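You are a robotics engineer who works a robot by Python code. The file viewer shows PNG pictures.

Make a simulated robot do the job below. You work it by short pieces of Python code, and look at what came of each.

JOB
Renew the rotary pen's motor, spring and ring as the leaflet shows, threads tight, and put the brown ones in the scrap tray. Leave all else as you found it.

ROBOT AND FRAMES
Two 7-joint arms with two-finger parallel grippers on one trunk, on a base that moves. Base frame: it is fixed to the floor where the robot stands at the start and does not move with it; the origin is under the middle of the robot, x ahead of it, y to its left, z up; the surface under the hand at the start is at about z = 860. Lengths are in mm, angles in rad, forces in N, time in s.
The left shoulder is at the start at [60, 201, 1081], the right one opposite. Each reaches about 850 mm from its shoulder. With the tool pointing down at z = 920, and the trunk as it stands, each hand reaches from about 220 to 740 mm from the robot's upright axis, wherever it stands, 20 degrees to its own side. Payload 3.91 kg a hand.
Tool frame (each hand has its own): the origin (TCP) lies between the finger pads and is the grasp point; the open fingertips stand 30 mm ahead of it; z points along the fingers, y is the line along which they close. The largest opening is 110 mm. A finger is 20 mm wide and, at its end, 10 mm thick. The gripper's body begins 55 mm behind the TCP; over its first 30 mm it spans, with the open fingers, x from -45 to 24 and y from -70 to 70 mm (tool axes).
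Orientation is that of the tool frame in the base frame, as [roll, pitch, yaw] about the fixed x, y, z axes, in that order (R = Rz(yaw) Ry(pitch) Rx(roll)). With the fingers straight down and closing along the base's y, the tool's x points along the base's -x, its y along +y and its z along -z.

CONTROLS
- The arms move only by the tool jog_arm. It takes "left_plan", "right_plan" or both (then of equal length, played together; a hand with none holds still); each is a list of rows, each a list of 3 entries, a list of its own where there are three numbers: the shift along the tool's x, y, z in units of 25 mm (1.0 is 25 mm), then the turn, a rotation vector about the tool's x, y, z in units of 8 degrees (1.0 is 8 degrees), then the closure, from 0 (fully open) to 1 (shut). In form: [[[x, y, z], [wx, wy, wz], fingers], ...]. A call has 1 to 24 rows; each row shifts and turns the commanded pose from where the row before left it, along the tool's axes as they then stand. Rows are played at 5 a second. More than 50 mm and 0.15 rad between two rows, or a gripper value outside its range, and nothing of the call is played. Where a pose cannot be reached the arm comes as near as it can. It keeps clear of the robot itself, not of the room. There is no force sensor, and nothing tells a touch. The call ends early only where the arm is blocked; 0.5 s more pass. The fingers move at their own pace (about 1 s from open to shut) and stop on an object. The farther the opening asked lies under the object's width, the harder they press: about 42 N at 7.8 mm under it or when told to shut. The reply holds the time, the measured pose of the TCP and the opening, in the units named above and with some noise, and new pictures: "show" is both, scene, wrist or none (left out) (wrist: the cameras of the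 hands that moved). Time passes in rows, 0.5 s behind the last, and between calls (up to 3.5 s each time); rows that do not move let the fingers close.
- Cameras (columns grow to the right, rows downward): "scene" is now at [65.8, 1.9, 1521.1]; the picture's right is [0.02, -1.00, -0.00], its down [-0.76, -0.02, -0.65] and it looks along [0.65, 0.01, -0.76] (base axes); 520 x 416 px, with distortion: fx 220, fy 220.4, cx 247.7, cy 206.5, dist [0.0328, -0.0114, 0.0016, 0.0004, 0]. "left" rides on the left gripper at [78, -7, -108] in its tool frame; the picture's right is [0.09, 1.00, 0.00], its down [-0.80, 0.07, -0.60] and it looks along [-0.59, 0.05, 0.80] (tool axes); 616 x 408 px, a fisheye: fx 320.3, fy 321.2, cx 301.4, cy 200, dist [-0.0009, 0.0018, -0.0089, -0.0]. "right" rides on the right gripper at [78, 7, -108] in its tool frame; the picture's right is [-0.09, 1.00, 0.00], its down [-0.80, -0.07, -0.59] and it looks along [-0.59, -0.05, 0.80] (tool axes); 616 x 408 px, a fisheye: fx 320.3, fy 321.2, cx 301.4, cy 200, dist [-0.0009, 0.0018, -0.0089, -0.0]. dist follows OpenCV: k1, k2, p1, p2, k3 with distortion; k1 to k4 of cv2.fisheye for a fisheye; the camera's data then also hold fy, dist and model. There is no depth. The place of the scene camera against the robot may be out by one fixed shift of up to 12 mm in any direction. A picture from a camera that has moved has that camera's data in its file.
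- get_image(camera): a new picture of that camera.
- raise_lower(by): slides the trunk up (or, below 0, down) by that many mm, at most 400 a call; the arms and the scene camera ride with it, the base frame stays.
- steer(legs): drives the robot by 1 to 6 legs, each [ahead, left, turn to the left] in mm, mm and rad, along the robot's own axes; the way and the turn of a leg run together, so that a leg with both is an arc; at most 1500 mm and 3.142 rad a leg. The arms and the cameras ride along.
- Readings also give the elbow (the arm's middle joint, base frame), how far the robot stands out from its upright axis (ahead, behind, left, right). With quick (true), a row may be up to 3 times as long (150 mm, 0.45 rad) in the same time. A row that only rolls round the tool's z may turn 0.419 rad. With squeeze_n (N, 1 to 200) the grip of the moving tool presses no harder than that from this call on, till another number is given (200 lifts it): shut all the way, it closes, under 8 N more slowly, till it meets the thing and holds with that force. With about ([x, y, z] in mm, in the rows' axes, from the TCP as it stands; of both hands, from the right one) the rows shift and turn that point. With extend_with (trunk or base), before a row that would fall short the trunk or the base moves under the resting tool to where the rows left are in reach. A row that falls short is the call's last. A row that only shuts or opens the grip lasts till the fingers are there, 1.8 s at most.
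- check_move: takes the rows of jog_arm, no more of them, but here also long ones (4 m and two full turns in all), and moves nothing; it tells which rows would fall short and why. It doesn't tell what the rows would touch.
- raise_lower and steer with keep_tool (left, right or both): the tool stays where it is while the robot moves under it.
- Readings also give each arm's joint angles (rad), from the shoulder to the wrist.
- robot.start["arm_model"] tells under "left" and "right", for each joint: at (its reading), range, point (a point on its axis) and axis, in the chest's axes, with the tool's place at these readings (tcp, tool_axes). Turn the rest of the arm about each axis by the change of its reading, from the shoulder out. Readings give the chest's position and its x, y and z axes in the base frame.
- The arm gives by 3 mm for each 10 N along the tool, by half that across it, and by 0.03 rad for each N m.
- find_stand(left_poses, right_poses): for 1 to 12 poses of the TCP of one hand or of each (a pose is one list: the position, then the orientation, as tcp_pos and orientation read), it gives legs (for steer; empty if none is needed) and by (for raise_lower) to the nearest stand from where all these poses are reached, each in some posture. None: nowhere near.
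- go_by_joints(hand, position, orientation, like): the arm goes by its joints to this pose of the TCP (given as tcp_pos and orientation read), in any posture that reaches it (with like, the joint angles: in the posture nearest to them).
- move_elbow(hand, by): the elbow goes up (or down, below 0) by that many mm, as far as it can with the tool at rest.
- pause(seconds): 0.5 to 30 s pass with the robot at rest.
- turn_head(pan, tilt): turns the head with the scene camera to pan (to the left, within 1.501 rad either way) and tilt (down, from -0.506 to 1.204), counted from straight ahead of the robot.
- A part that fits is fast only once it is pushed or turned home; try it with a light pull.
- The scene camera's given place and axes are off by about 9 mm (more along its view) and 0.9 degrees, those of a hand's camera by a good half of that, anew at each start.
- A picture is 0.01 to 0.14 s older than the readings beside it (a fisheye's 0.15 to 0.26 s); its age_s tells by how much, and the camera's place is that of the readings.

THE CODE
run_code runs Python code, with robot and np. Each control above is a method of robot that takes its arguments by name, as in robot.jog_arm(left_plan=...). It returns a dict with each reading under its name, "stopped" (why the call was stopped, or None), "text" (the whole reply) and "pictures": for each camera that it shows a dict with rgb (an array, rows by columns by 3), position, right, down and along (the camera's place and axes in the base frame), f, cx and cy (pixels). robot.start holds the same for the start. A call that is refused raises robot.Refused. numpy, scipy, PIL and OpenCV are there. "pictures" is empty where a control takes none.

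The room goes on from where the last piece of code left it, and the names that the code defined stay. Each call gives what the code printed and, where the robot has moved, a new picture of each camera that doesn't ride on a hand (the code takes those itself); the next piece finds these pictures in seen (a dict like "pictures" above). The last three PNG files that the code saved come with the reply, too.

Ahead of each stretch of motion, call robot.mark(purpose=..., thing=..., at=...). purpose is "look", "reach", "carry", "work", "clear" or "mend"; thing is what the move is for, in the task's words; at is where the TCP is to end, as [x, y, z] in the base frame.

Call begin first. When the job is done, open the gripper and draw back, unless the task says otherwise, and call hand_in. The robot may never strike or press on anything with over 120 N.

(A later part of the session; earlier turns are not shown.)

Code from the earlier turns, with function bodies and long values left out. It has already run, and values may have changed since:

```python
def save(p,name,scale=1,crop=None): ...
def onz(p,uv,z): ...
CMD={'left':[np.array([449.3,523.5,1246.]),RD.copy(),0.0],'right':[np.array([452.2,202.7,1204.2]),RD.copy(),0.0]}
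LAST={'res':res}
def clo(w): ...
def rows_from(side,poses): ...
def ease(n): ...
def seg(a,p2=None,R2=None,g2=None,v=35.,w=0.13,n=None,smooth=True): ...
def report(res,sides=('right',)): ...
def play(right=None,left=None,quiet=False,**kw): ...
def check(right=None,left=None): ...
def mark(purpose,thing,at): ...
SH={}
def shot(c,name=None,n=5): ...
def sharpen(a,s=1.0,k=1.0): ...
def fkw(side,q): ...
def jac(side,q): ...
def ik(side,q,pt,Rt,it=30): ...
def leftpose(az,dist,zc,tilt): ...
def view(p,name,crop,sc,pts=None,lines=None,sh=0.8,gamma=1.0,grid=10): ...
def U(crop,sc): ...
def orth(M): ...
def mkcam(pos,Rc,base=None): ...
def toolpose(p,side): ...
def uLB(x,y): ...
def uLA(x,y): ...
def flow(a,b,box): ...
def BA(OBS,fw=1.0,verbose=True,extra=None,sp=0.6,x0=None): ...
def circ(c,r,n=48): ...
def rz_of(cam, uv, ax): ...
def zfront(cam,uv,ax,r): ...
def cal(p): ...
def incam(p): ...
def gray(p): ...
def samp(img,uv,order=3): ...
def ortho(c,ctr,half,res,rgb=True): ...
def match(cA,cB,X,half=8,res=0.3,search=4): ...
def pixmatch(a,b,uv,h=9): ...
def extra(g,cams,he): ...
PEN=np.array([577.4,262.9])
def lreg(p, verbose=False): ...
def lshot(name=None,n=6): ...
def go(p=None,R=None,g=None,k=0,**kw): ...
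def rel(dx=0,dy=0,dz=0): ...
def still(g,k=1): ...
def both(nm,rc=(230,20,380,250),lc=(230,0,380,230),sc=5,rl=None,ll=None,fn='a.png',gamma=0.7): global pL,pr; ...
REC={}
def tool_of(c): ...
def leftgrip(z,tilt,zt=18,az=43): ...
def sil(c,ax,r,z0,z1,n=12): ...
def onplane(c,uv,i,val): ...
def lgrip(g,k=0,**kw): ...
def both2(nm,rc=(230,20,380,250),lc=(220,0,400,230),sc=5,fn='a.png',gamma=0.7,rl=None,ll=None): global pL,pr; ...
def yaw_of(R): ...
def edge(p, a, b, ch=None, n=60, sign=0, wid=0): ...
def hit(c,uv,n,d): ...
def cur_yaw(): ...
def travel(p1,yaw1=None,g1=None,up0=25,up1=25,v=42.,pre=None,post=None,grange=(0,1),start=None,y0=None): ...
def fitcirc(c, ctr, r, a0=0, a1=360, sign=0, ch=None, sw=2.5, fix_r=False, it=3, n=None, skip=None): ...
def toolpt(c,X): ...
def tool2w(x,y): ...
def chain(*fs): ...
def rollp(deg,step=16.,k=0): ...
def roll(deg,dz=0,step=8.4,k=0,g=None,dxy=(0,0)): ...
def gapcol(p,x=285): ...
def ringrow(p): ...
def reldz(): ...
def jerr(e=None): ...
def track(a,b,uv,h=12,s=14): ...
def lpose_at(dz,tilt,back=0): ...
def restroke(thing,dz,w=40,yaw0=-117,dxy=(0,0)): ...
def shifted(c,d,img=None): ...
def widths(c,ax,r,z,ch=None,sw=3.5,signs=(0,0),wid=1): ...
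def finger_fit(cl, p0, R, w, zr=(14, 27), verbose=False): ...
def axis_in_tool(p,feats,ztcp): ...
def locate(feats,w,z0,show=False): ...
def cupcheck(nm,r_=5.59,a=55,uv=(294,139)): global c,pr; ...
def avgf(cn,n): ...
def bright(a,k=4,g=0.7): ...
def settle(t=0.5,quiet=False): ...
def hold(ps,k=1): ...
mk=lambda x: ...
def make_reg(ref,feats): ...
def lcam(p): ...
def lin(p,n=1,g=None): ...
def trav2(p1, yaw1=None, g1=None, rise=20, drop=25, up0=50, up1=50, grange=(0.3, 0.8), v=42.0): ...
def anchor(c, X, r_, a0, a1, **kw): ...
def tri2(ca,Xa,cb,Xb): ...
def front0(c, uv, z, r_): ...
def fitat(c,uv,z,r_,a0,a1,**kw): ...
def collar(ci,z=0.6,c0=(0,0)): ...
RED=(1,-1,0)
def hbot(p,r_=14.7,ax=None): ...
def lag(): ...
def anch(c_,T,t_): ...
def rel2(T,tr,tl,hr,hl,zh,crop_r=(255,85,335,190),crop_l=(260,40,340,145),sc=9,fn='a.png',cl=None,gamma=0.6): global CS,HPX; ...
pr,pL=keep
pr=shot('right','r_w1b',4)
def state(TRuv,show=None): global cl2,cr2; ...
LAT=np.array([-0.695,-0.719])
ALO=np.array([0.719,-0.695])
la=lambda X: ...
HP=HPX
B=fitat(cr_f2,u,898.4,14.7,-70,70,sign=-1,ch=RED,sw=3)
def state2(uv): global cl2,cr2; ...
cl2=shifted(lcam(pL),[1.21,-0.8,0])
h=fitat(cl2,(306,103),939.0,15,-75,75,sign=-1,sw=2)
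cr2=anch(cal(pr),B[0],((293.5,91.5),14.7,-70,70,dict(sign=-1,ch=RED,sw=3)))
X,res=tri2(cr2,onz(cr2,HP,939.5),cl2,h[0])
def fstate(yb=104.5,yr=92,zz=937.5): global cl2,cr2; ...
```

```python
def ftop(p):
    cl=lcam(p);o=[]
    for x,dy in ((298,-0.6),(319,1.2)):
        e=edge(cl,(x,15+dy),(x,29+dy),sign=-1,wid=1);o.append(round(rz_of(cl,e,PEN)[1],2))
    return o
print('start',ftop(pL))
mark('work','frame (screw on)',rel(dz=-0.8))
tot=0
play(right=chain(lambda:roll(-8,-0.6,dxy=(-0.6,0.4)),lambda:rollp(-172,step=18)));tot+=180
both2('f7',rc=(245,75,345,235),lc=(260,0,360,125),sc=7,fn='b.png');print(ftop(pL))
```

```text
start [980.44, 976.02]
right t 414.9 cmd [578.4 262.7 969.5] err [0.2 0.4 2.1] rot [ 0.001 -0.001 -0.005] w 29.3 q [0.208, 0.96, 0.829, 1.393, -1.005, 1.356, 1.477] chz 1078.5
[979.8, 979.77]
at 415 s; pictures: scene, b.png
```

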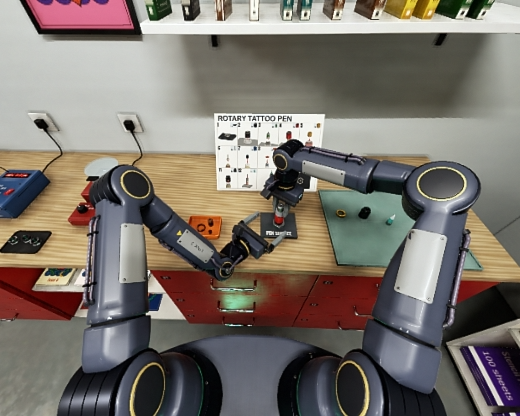

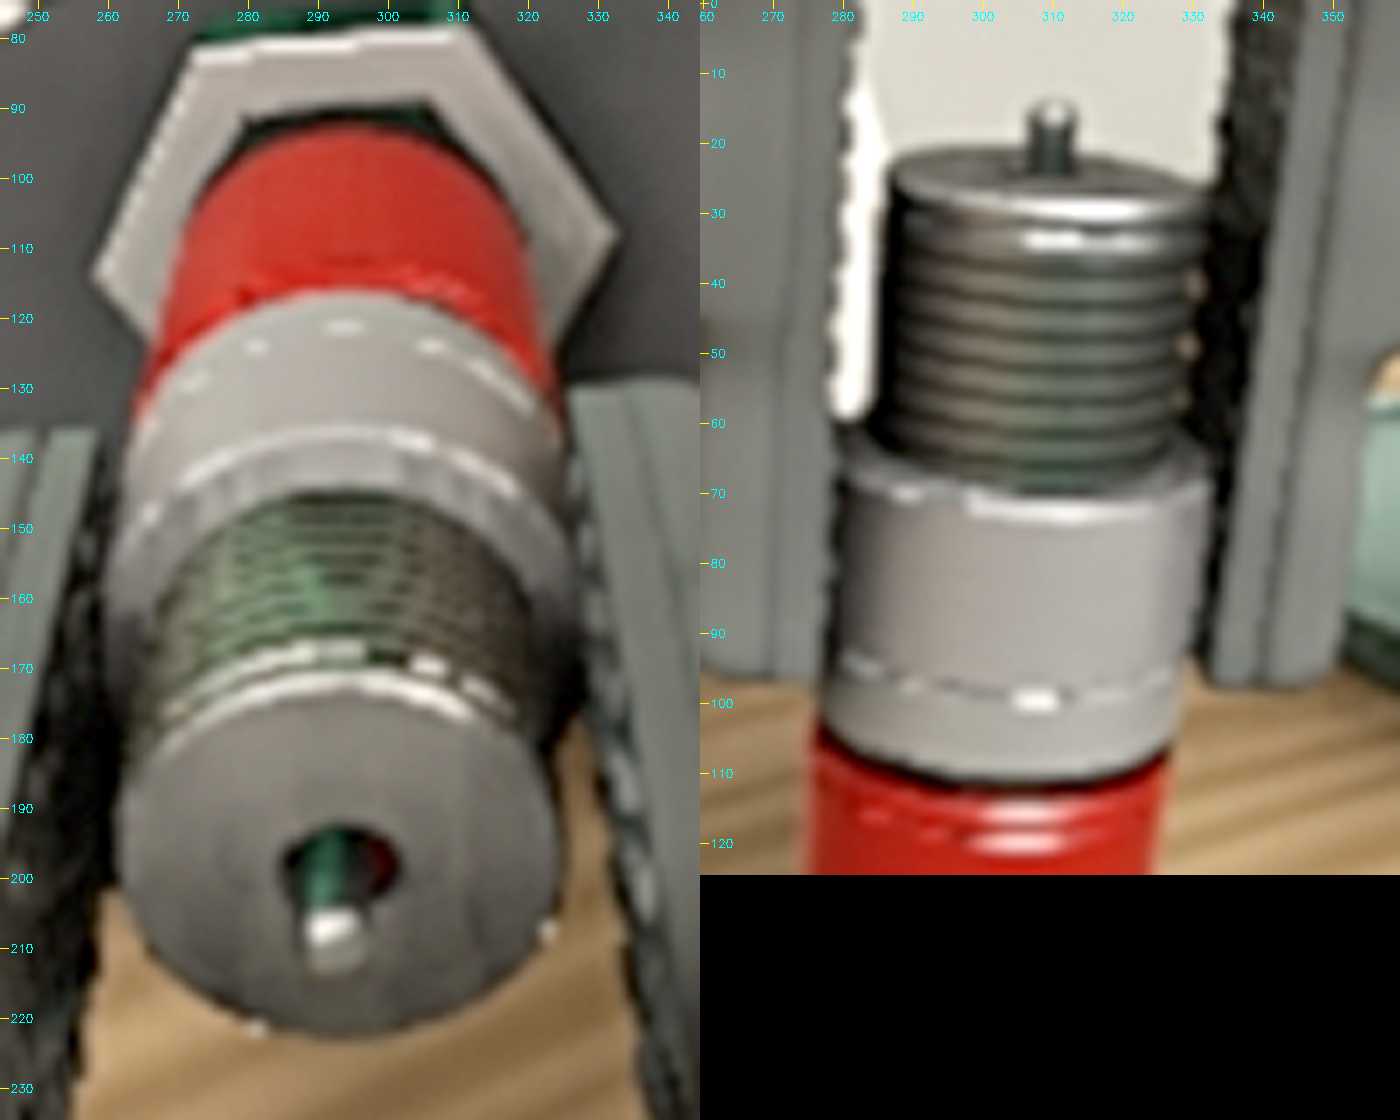

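```python
play(right=rollp(-80,step=20));tot+=80
for k in range(2):
    restroke('frame',0.5,w=42,yaw0=213,dxy=(-0.2,0.1))
    mark('work','frame (screw on)',rel(dz=-1.4))
    play(right=chain(lambda:roll(-8,-1.4),lambda:rollp(-322,step=20)));tot+=330
restroke('frame',0.2,w=42,yaw0=128)
l0=lag();print('lag0',l0)
mark('work','frame (tighten)',rel(dz=-0.8))
play(right=chain(lambda:roll(-8,-0.8),lambda:rollp(-142,step=20)));tot+=150;print(tot,lag())
both2('f8',rc=(245,75,345,235),lc=(260,0,360,125),sc=7,fn='b.png');print(ftop(pL))
```

```text
right t 416.2 cmd [578.4 262.7 969.5] err [-1.5 -1.   1.8] rot [ 0.    -0.004 -0.004] w 29.3 q [0.099, 0.885, 0.613, 1.398, -0.848, 1.25, 2.796] chz 1081.7
right t 425.6 cmd [578.2 262.8 968.6] err [-0.2  0.4  1.9] rot [ 0.001  0.    -0.003] w 29.2 q [0.105, 0.888, 0.62, 1.395, -0.85, 1.255, 2.796] chz 1081.5
right t 434.9 cmd [577.9 262.9 967.7] err [-1.3 -0.7  0.7] rot [-0.002 -0.004 -0.005] w 29.2 q [0.11, 0.892, 0.634, 1.398, -0.864, 1.26, 2.806] chz 1079.8
lag0 0.0020686165328608922
right t 442.1 cmd [577.9 262.9 967.1] err [-0.7  0.5  0.9] rot [-0.007 -0.007  0.005] w 28.8 q [0.234, 0.988, 0.88, 1.401, -1.059, 1.375, 1.234] chz 1081.4
1070 0.004863576720652522
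[977.44, 977.77]
at 442 s; pictures: scene, b.png
```

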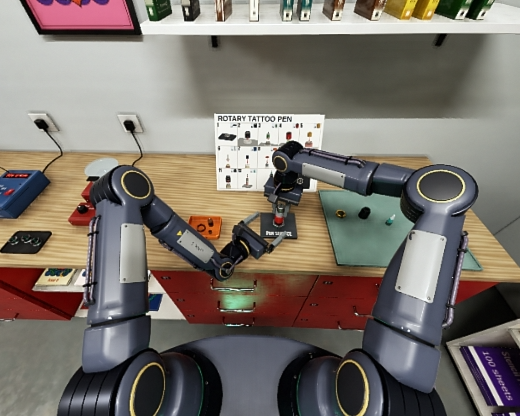

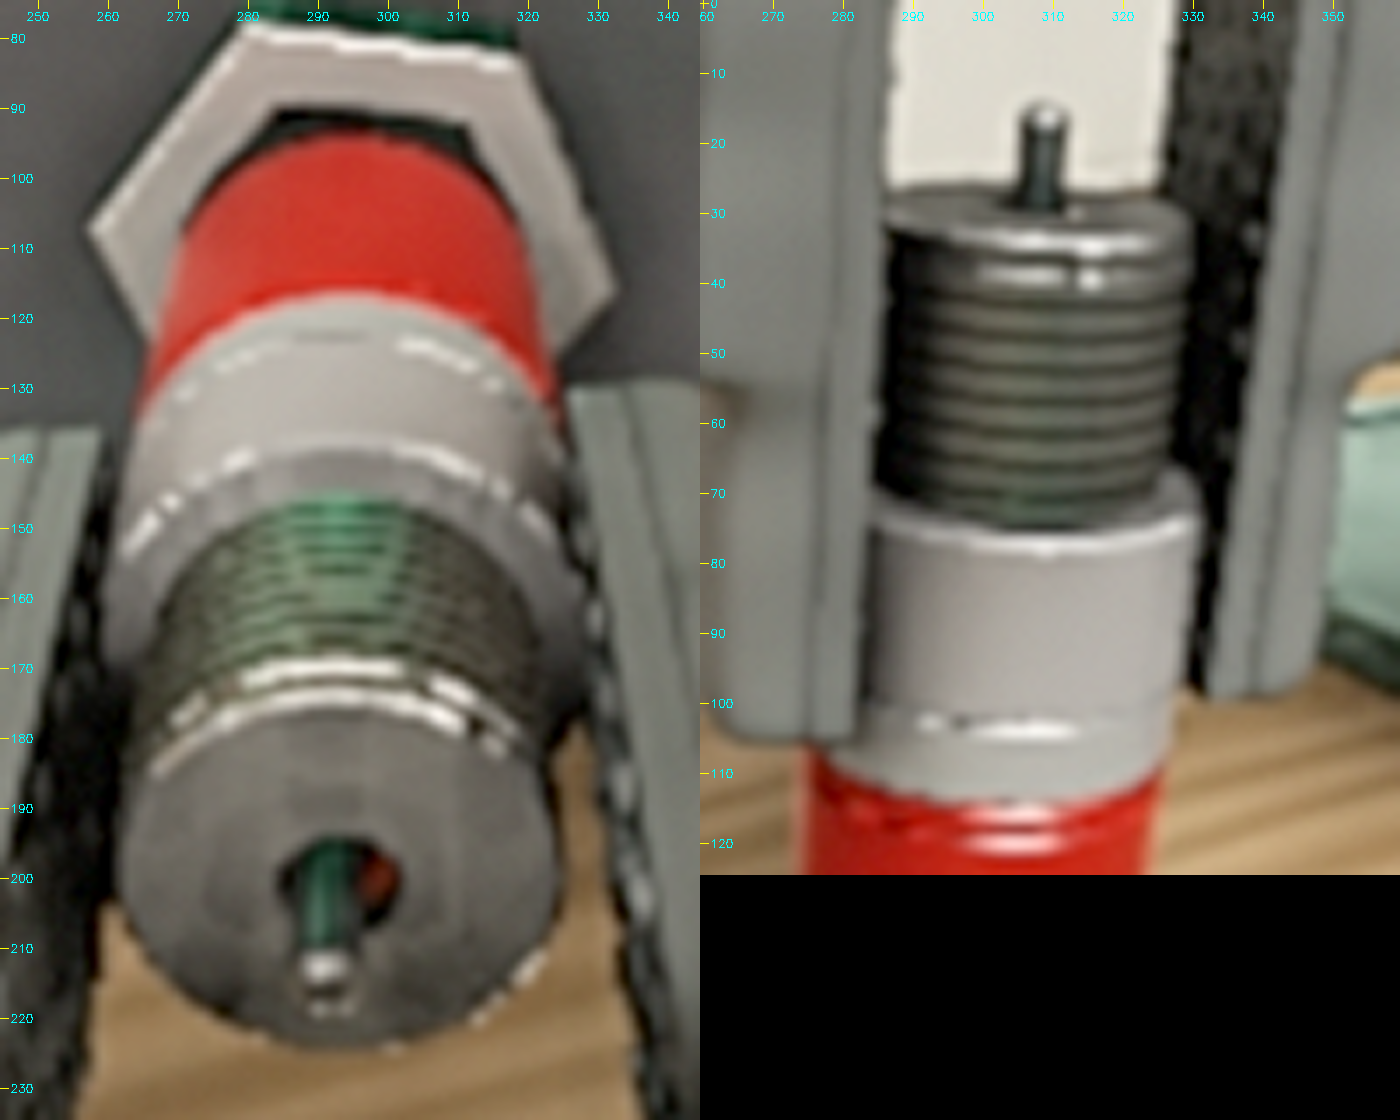

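```python
for k in range(2):
    play(right=rollp(-22,step=22),quiet=True);tot+=22;print(tot,round(cur_yaw()),round(lag(),4),LAST['res']['right_grip_width'])
    both2('f9_%d'%k,rc=(245,75,345,235),lc=(260,0,360,125),sc=7,fn='b.png')
save(np.hstack([view(SH[k],None,(255,110,335,230),7,gamma=0.8) for k in ('r_f8','r_f9_0','r_f9_1')]),'a.png')
print(flow(SH['l_h7'],pL,(330,180,400,235)))
```

```text
1092 -44 0.0139 29.2
1114 -66 0.0168 28.6
[-0.116  0.107  0.998]
at 444 s; pictures: scene, b.png, a.png
```

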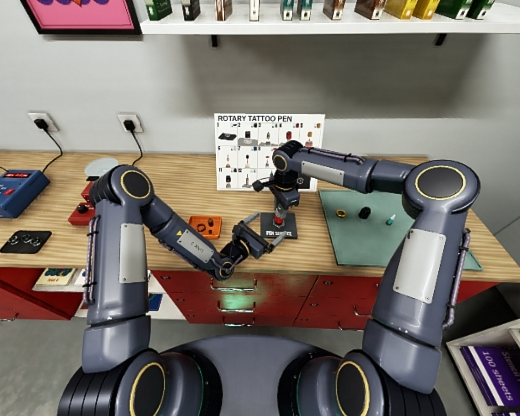

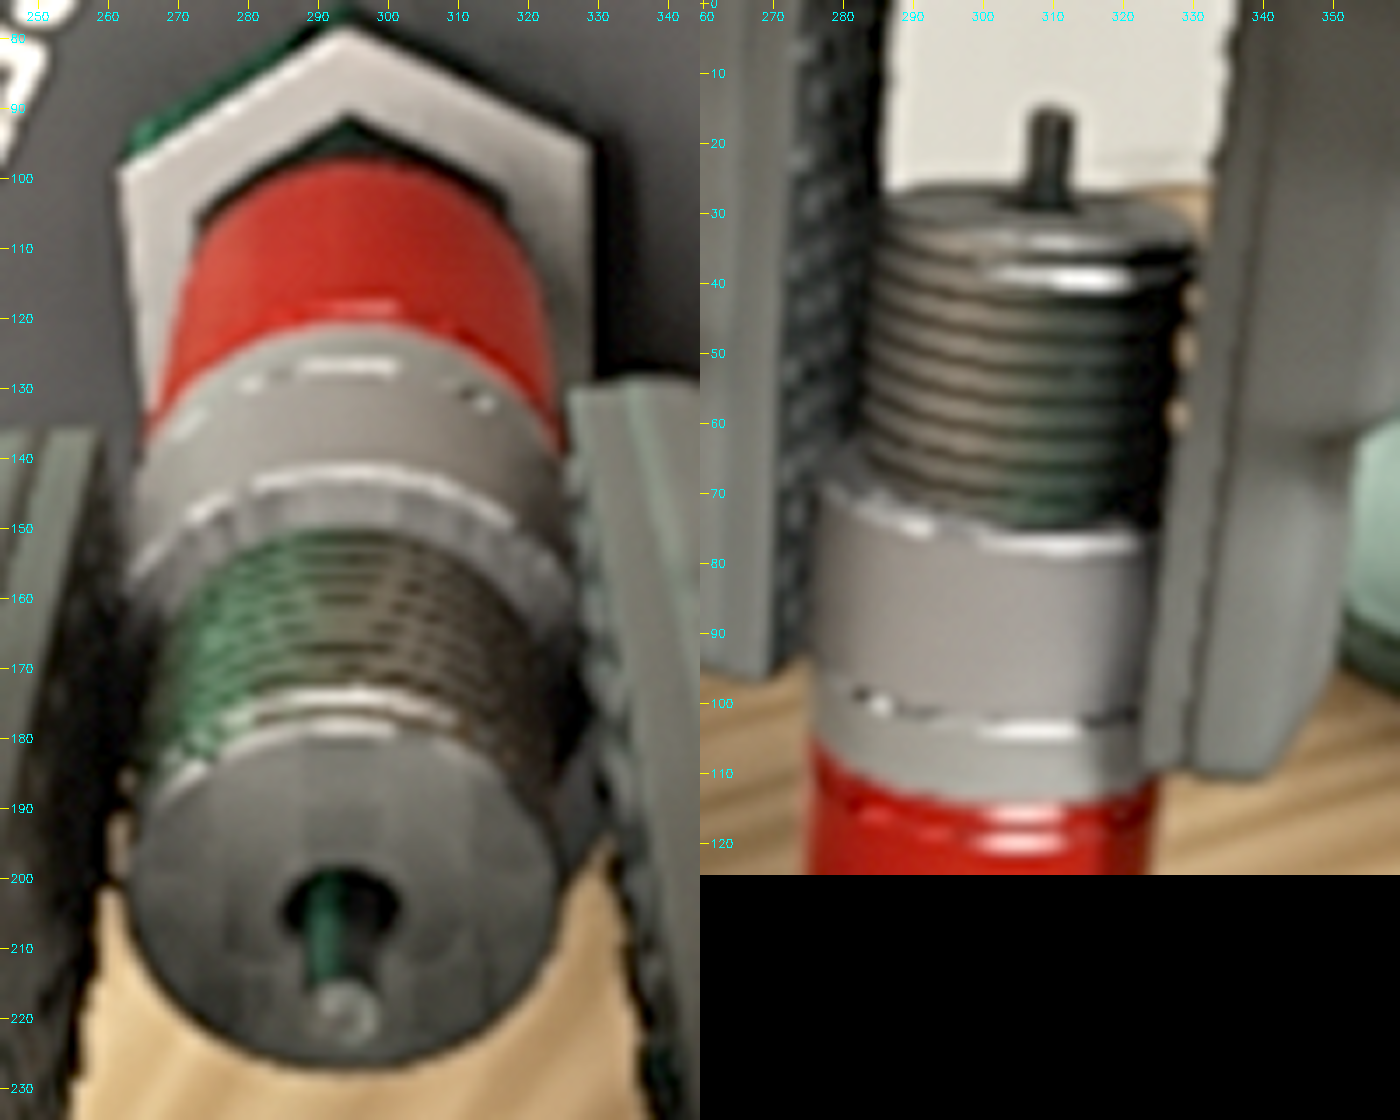

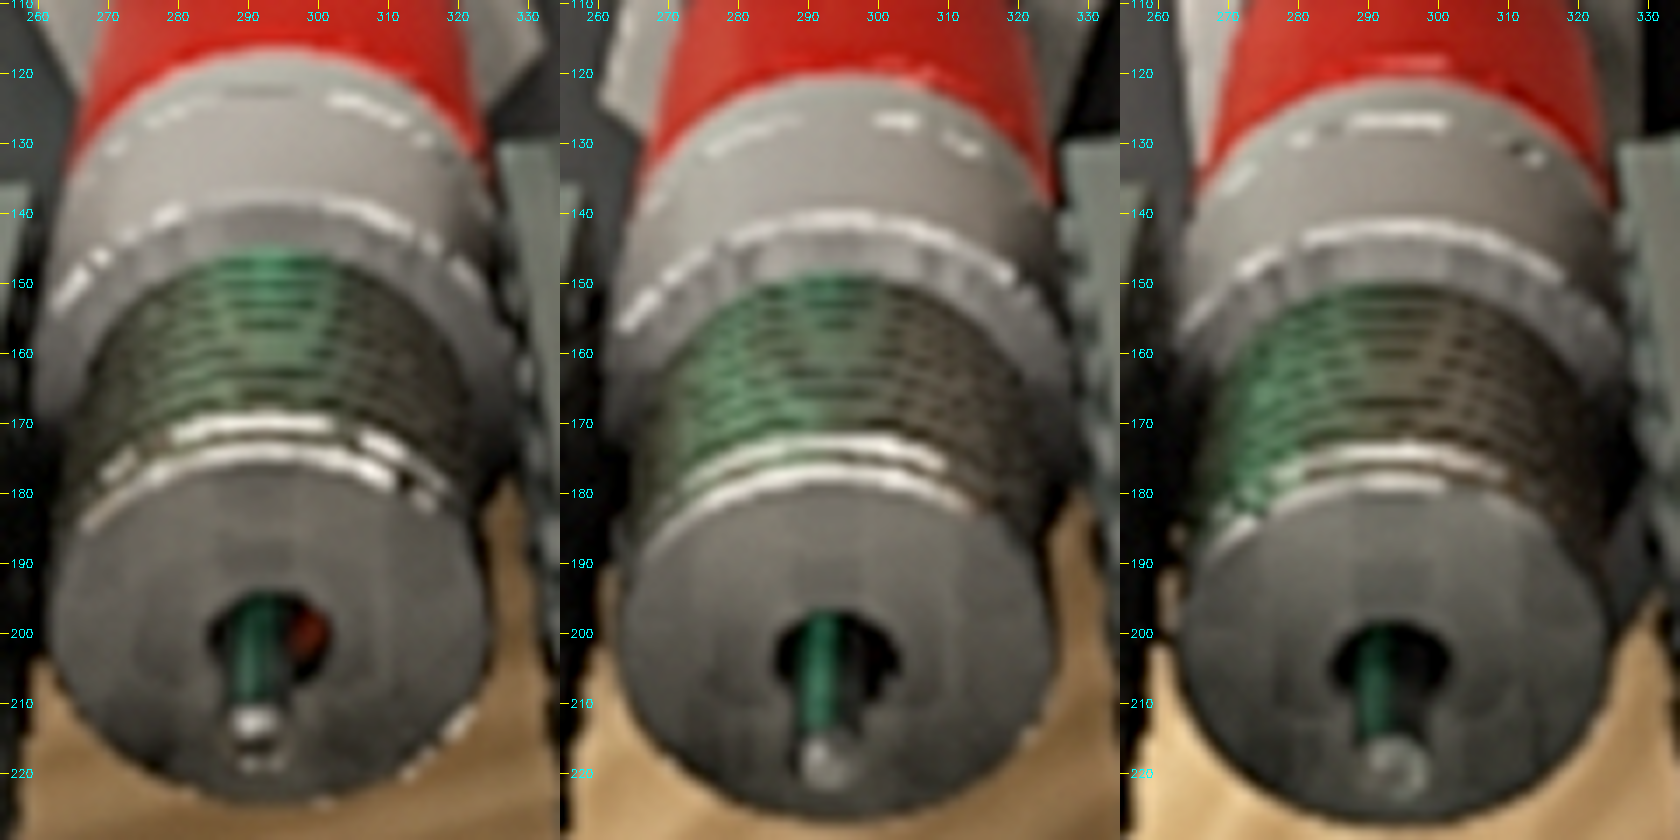

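```python
play(right=rollp(-20,step=20),quiet=True);tot+=20;print(tot,round(cur_yaw()),round(lag(),4),LAST['res']['right_grip_width'])
REC['frame']['tight']=tot
mark('clear','frame',rel(dz=52))
play(right=still(clo(46)),quiet=True)
mark('reach','yellow ring',[635.5,22,899.8])
pth=chain(lambda:trav2([635.5,22,899.8],25,g1=clo(48),rise=52,drop=16,up0=15,up1=80))
print(np.round([[*q[0],yaw_of(q[1])] for q in pth],0))
play(right=pth)
settle()
both2('r1',rc=(235,90,355,215),lc=(260,0,360,125),sc=7,fn='a.png');print(ftop(pL))
```

```text
1134 -86 0.0049 28.7
[[ 578.  263.  975.  -86.]
 [ 578.  263.  990.  -86.]
 [ 578.  263. 1013.  -86.]
 [ 582.  248. 1022.  -78.]
 [ 587.  225. 1021.  -70.]
 [ 592.  203. 1017.  -62.]
 [ 597.  182. 1013.  -54.]
 [ 603.  160. 1008.  -46.]
 [ 608.  138. 1002.  -38.]
 [ 613.  117.  995.  -30.]
 [ 618.   96.  987.  -23.]
 [ 623.   76.  977.  -15.]
 [ 627.   57.  966.   -7.]
 [ 631.   39.  952.    1.]
 [ 635.   26.  934.    9.]
 [ 635.   22.  917.   17.]
 [ 636.   22.  906.   25.]
 [ 636.   22.  900.   25.]]
right t 449.7 cmd [635.5  22.  899.8] err [-0.9  1.7  0.2] rot [ 0.002  0.003 -0.006] w 48.0 q [0.641, 1.096, 0.944, 1.103, -1.187, 1.393, -0.148] chz 1079.1
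right t 450.2 cmd [635.5  22.  899.8] err [-0.8  1.8  0.3] rot [ 0.002  0.003 -0.006] w 48.0 q [0.641, 1.096, 0.944, 1.103, -1.187, 1.393, -0.148] chz 1079.1
[977.56, 977.82]
at 450 s; pictures: scene, a.png
```

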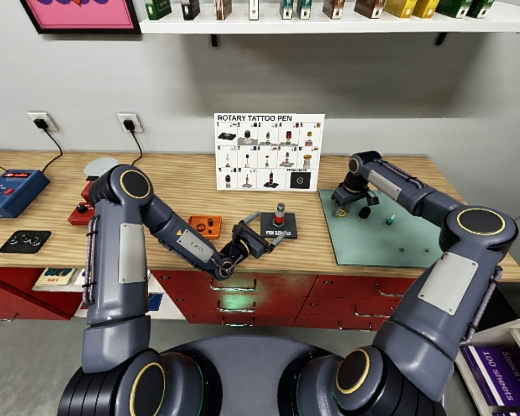

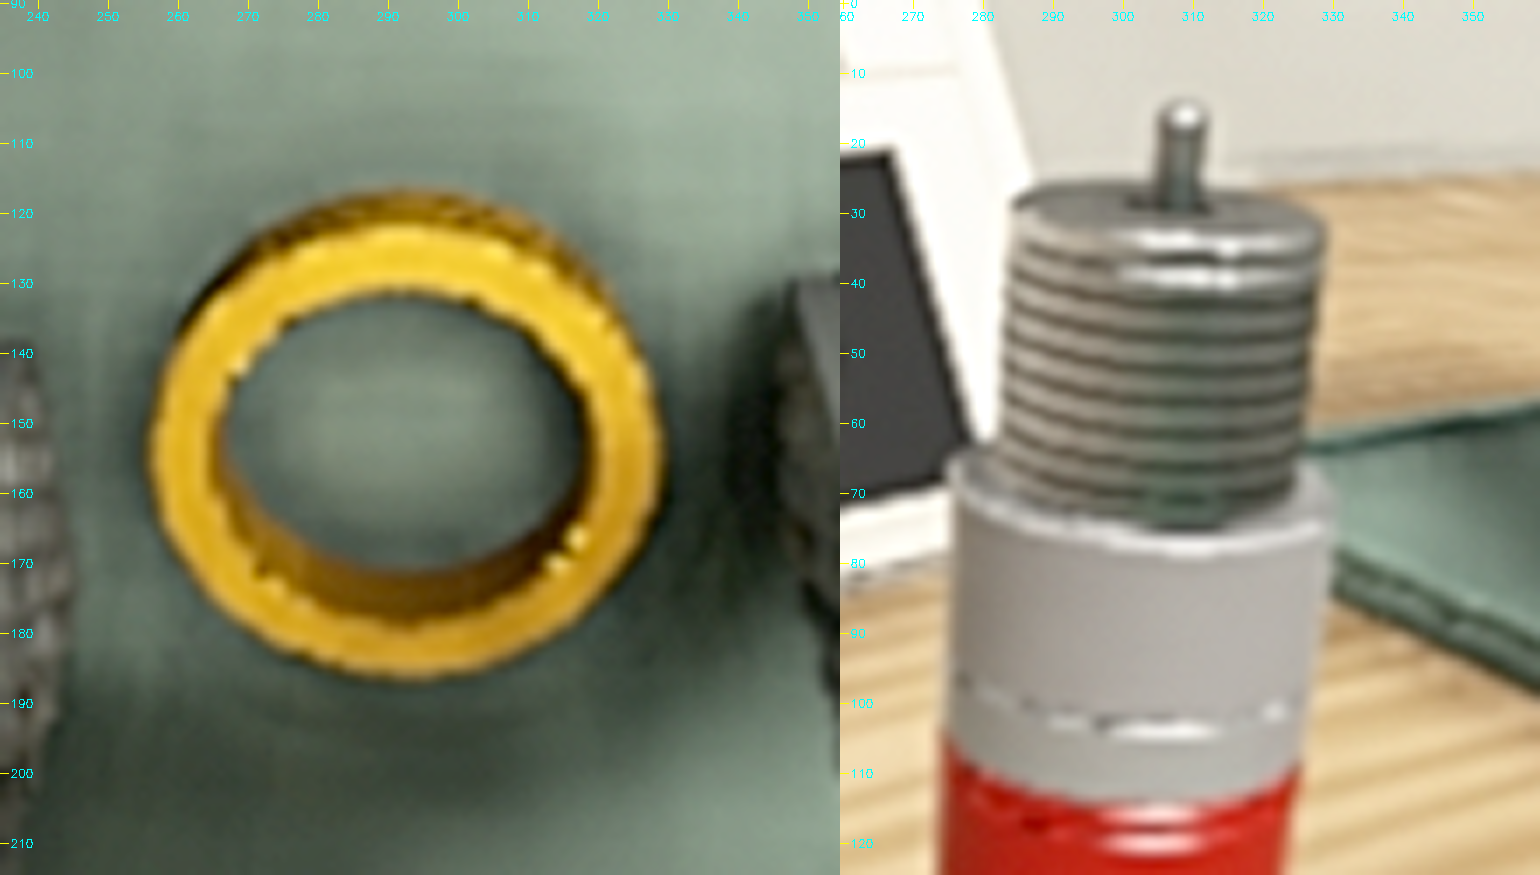

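```python
cl=lcam(pL);print('frame top',rz_of(cl,(306.5,29.3),PEN),'rod',rz_of(cl,edge(cl,(308.8,10),(308.5,15),sign=-1),PEN))
ci=incam(pr);f=fitcirc(ci,onz(ci,(292.7,154.5),24.4),16.2,70,290,sign=-1,ch=(1,0,-1));print(f,fitcirc(ci,f[0],12.5,-80,80,sign=1,ch=(1,0,-1)))
dd=tool2w(*f[0][:2])
play(right=chain(lambda:seg(CMD['right'],rel(dd[0],dd[1],0),None,clo(38),n=1),lambda:still(1.0)),squeeze_n=20)
mark('carry','yellow ring',[579,262,1013])
pth=chain(lambda:trav2([579,262,1013],143,rise=12,drop=12,up0=100,up1=25))
print(np.round([[*q[0],yaw_of(q[1])] for q in pth],0))
play(right=pth)
settle()
both2('r2',rc=(240,85,350,200),lc=(260,0,360,115),sc=8,fn='a.png')
```

```text
frame top (0.3258088053036374, 975.6190713112909) rod (0.6450063321111799, 984.474449528445)
(array([ 0.872, -0.821, 24.4  ]), 16.18372881475059, 0.1) (array([ 0.852, -0.809, 24.4  ]), 12.273341465626705, 0.1)
right t 452.2 cmd [635.1  20.9 899.8] err [-2.2  1.7  1.9] rot [0.001 0.001 0.002] w 32.0 q [0.644, 1.093, 0.941, 1.108, -1.187, 1.389, -0.154] chz 1079.1
[[ 635.   21.  908.   25.]
 [ 635.   22.  924.   33.]
 [ 633.   31.  946.   42.]
 [ 629.   46.  964.   50.]
 [ 625.   64.  979.   59.]
 [ 620.   84.  992.   67.]
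 [ 615.  105. 1002.   76.]
 [ 610.  127. 1010.   84.]
 [ 605.  149. 1018.   92.]
 [ 600.  172. 1024.  101.]
 [ 595.  195. 1028.  109.]
 [ 589.  218. 1031.  118.]
 [ 584.  241. 1032.  126.]
 [ 580.  258. 1029.  135.]
 [ 579.  262. 1019.  143.]
 [ 579.  262. 1013.  143.]]
right t 456.2 cmd [ 579.  262. 1013.] err [-1.5  1.2 -0.1] rot [0.    0.001 0.   ] w 32.0 q [0.312, 1.084, 1.203, 1.346, -1.223, 1.635, -1.597] chz 1082.5
right t 456.7 cmd [ 579.  262. 1013.] err [-1.6  1.4  0. ] rot [0.    0.001 0.   ] w 32.0 q [0.311, 1.084, 1.203, 1.346, -1.223, 1.635, -1.597] chz 1082.5
at 457 s; pictures: scene, a.png
```

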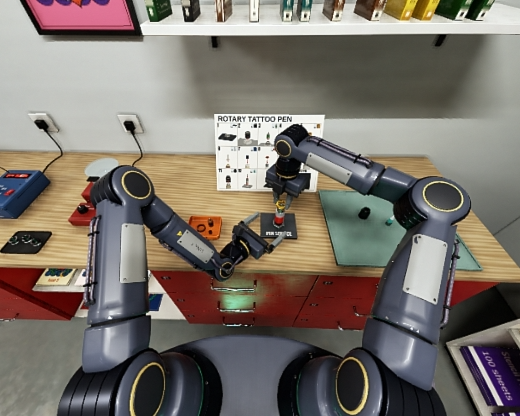

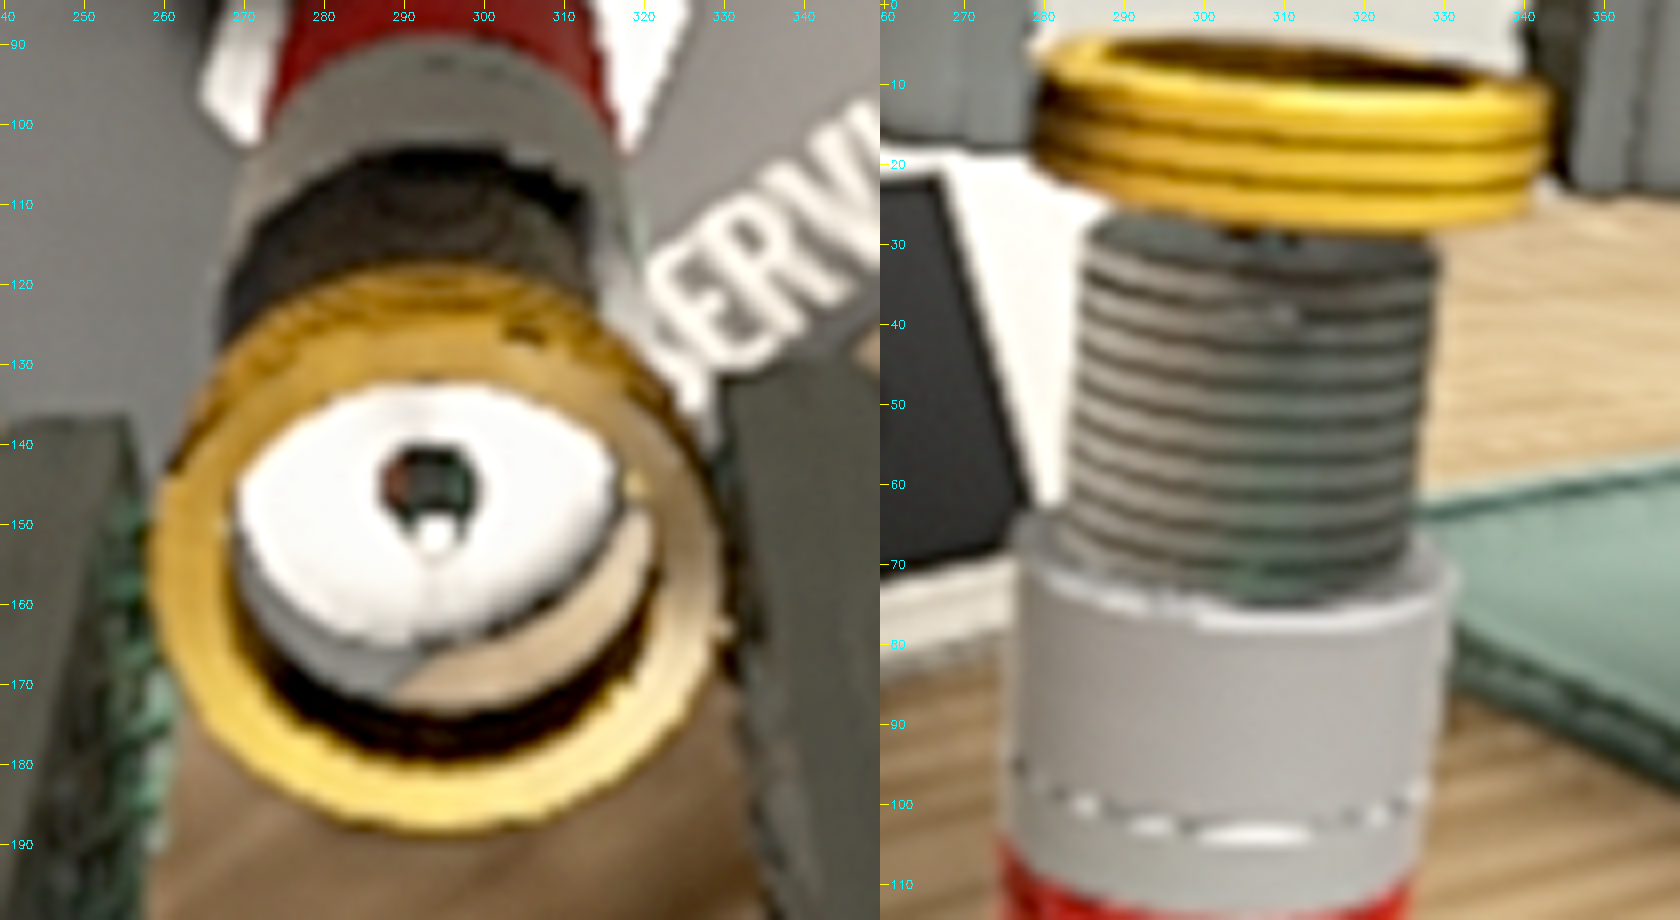

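```python
YEL=(1,0.5,-1.5)
TF=np.array([*PEN,975.8])
def fanch(uvh):
    global cl2,cr2
    cr=cal(pr);f=fitcirc(cr,onz(cr,uvh,975.8),2.9,-110,110,sign=1,fix_r=True);cr2=shifted(cr,TF-f[0])
    cl=lcam(pL);w_=[widths(cl,PEN,11.7,z,sw=3.5) for z in (960,964,968)];off=np.mean([x[1] for x in w_])
    cl2=shifted(cl,np.r_[-off*LAT+1.2*ALO,0]);print('hole fit',f,'spigot',w_)
fanch((293.2,145.3))
h=fitat(cl2,(312,28),980,16.2,-75,75,sign=-1,ch=YEL,sw=2.5);print('L ring bottom',h,la(h[0]),widths(cl2,PEN,16.2,983,ch=YEL,sw=4.5))
g=fitat(cr2,(294,117.3),980,16.2,-70,70,sign=-1,ch=YEL);print('R ring bottom',g,la(g[0]))
X,res=tri2(cr2,g[0],cl2,h[0]);print(X,la(X),res)
g2=fitcirc(cr2,onz(cr2,(294,156),X[2]+8.3),16.2,110,250,sign=-1,ch=YEL,fix_r=True);print('R ring top',g2,la(g2[0]))
print('spigot back',fitcirc(cr2,TF,11.6,110,250,sign=-1))
print('L hole',rz_of(cl2,(307.5,29.3),PEN))
```

```text
hole fit (array([577.419, 263.981, 975.8  ]), 2.9, 0.21) spigot [(23.9, 0.33), (23.51, 0.36), (23.59, 0.37)]
L ring bottom (array([577.952, 262.287, 980.   ]), 16.2, 0.18) (np.float64(0.06), np.float64(0.82)) (31.77, 1.05)
R ring bottom (array([576.851, 262.996, 980.   ]), 16.2, 0.25) (np.float64(0.31), np.float64(-0.46))
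[577.018 263.014 980.205] (np.float64(0.18), np.float64(-0.35)) [0.13 0.13]
R ring top (array([576.565, 262.474, 988.505]), 16.2, 0.12) (np.float64(0.89), np.float64(-0.3))
spigot back (array([578.452, 263.466, 975.8  ]), 10.794909609745154, 0.63)
L hole (0.04324646860452219, 975.9190323629387)
at 457 s; pictures: none, as the robot has not moved
```

```python
go(rel(0.77,0.37,-2.3),n=2)
settle()
both2('r3',rc=(240,85,350,200),lc=(260,0,360,115),sc=8,fn='a.png')
def rstate(uvh,yb,zz):
    fanch(uvh)
    h=fitat(cl2,(311,yb),zz,16.2,-75,75,sign=-1,ch=YEL,sw=3.5);wl=widths(cl2,PEN,16.2,zz+3,ch=YEL,sw=4.5)
    g=fitat(cr2,(294,117.3),zz,16.2,-70,70,sign=-1,ch=YEL)
    X,res=tri2(cr2,g[0],cl2,h[0]);g2=fitcirc(cr2,onz(cr2,(294,156),X[2]+8.3),16.2,110,250,sign=-1,ch=YEL,fix_r=True)
    print('bottom',X.round(2),la(X),res,'L width',wl,'R top',la(g2[0]))
rstate((294.3,148),32,978)
```

```text
right t 457.4 cmd [ 579.8  262.4 1010.7] err [-1.6  1.4  0.4] rot [0.    0.001 0.   ] w 32.0 q [0.309, 1.089, 1.197, 1.342, -1.225, 1.632, -1.599] chz 1082.5
right t 457.9 cmd [ 579.8  262.4 1010.7] err [-1.7  1.3  0.5] rot [0.    0.001 0.   ] w 32.0 q [0.309, 1.089, 1.197, 1.344, -1.225, 1.632, -1.599] chz 1082.5
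hole fit (array([576.646, 263.872, 975.8  ]), 2.9, 0.15) spigot [(23.81, 0.38), (23.55, 0.45), (23.52, 0.39)]
bottom [578.01 263.38 977.62] (np.float64(-0.77), np.float64(0.11)) [0.07 0.07] L width (30.04, 0.87) R top (np.float64(-0.33), np.float64(-0.17))
at 458 s; pictures: scene, a.png
```

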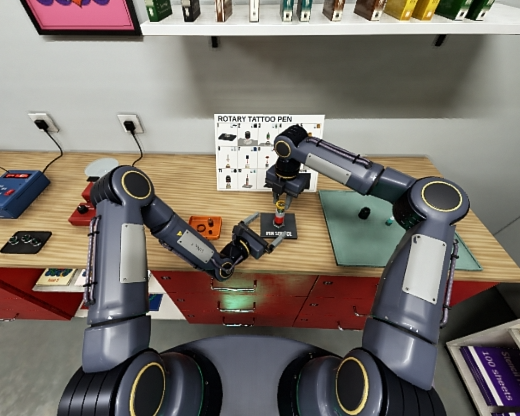

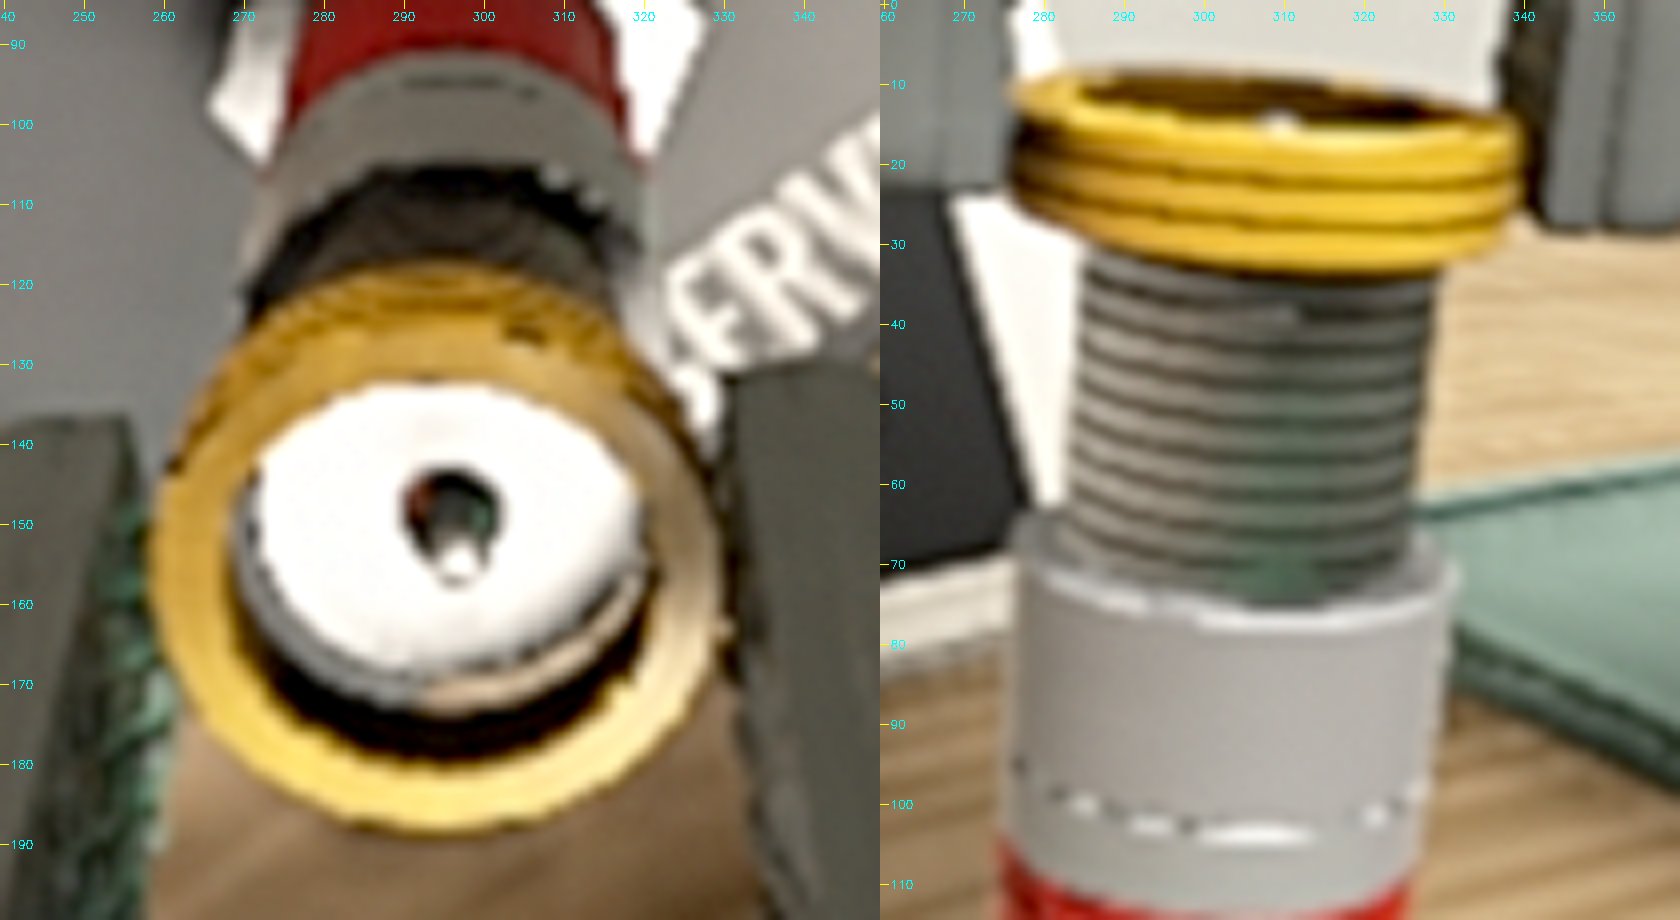

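```python
mark('carry','yellow ring',rel(-0.3,-0.3,-24))
play(right=chain(lambda:lin(rel(-0.3,-0.3,-0.6)),lambda:seg(CMD['right'],rel(0,0,-5),n=3)))
both2('r4',rc=(240,85,350,200),lc=(260,0,360,115),sc=8,fn='a.png')
```

```text
right t 459.2 cmd [ 579.5  262.1 1005.1] err [-2.   2.6  0.4] rot [0.    0.001 0.   ] w 32.0 q [0.314, 1.094, 1.192, 1.353, -1.229, 1.62, -1.593] chz 1082.5
at 459 s; pictures: scene, a.png
```

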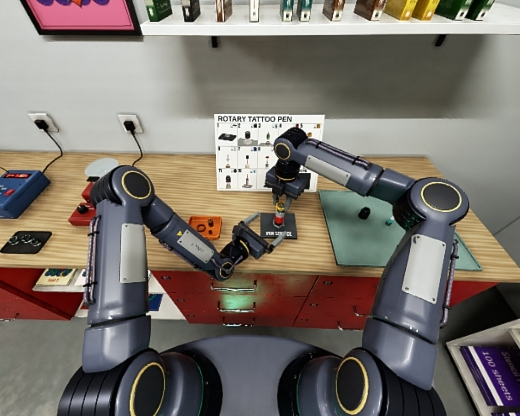

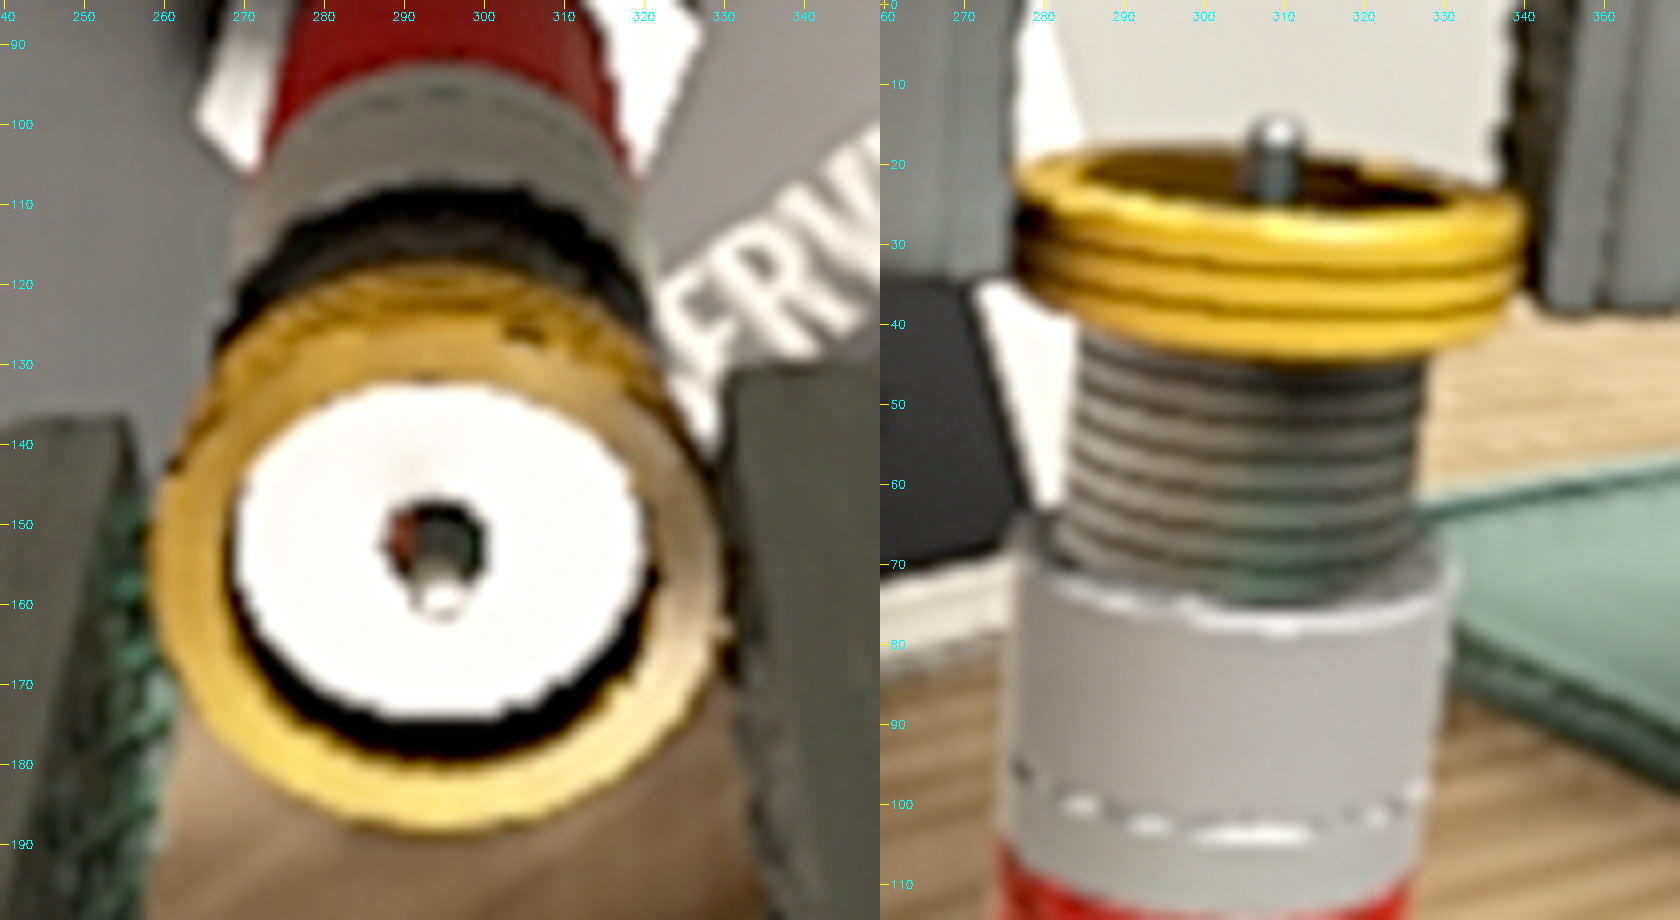

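```python
go(rel(-0.2,-0.2,-18.8),n=5)
settle()
both2('r5',rc=(240,85,350,200),lc=(260,0,360,115),sc=8,fn='a.png')
cl=lcam(pL);e=edge(cl,(306,73),(305.5,84),ch=YEL,sign=-1,wid=2);print(e,zfront(cl,e,PEN,16.2))
```

```text
right t 460.5 cmd [579.3 261.9 986.3] err [-2.2  1.5  2.2] rot [0.001 0.    0.   ] w 32.0 q [0.328, 1.119, 1.185, 1.372, -1.255, 1.597, -1.585] chz 1079.7
right t 461.0 cmd [579.3 261.9 986.3] err [-2.4  1.4  2.3] rot [0.001 0.    0.   ] w 32.0 q [0.33, 1.119, 1.185, 1.372, -1.253, 1.597, -1.585] chz 1079.6
[305.826  76.834] 954.1762535664009
at 461 s; pictures: scene, a.png
```

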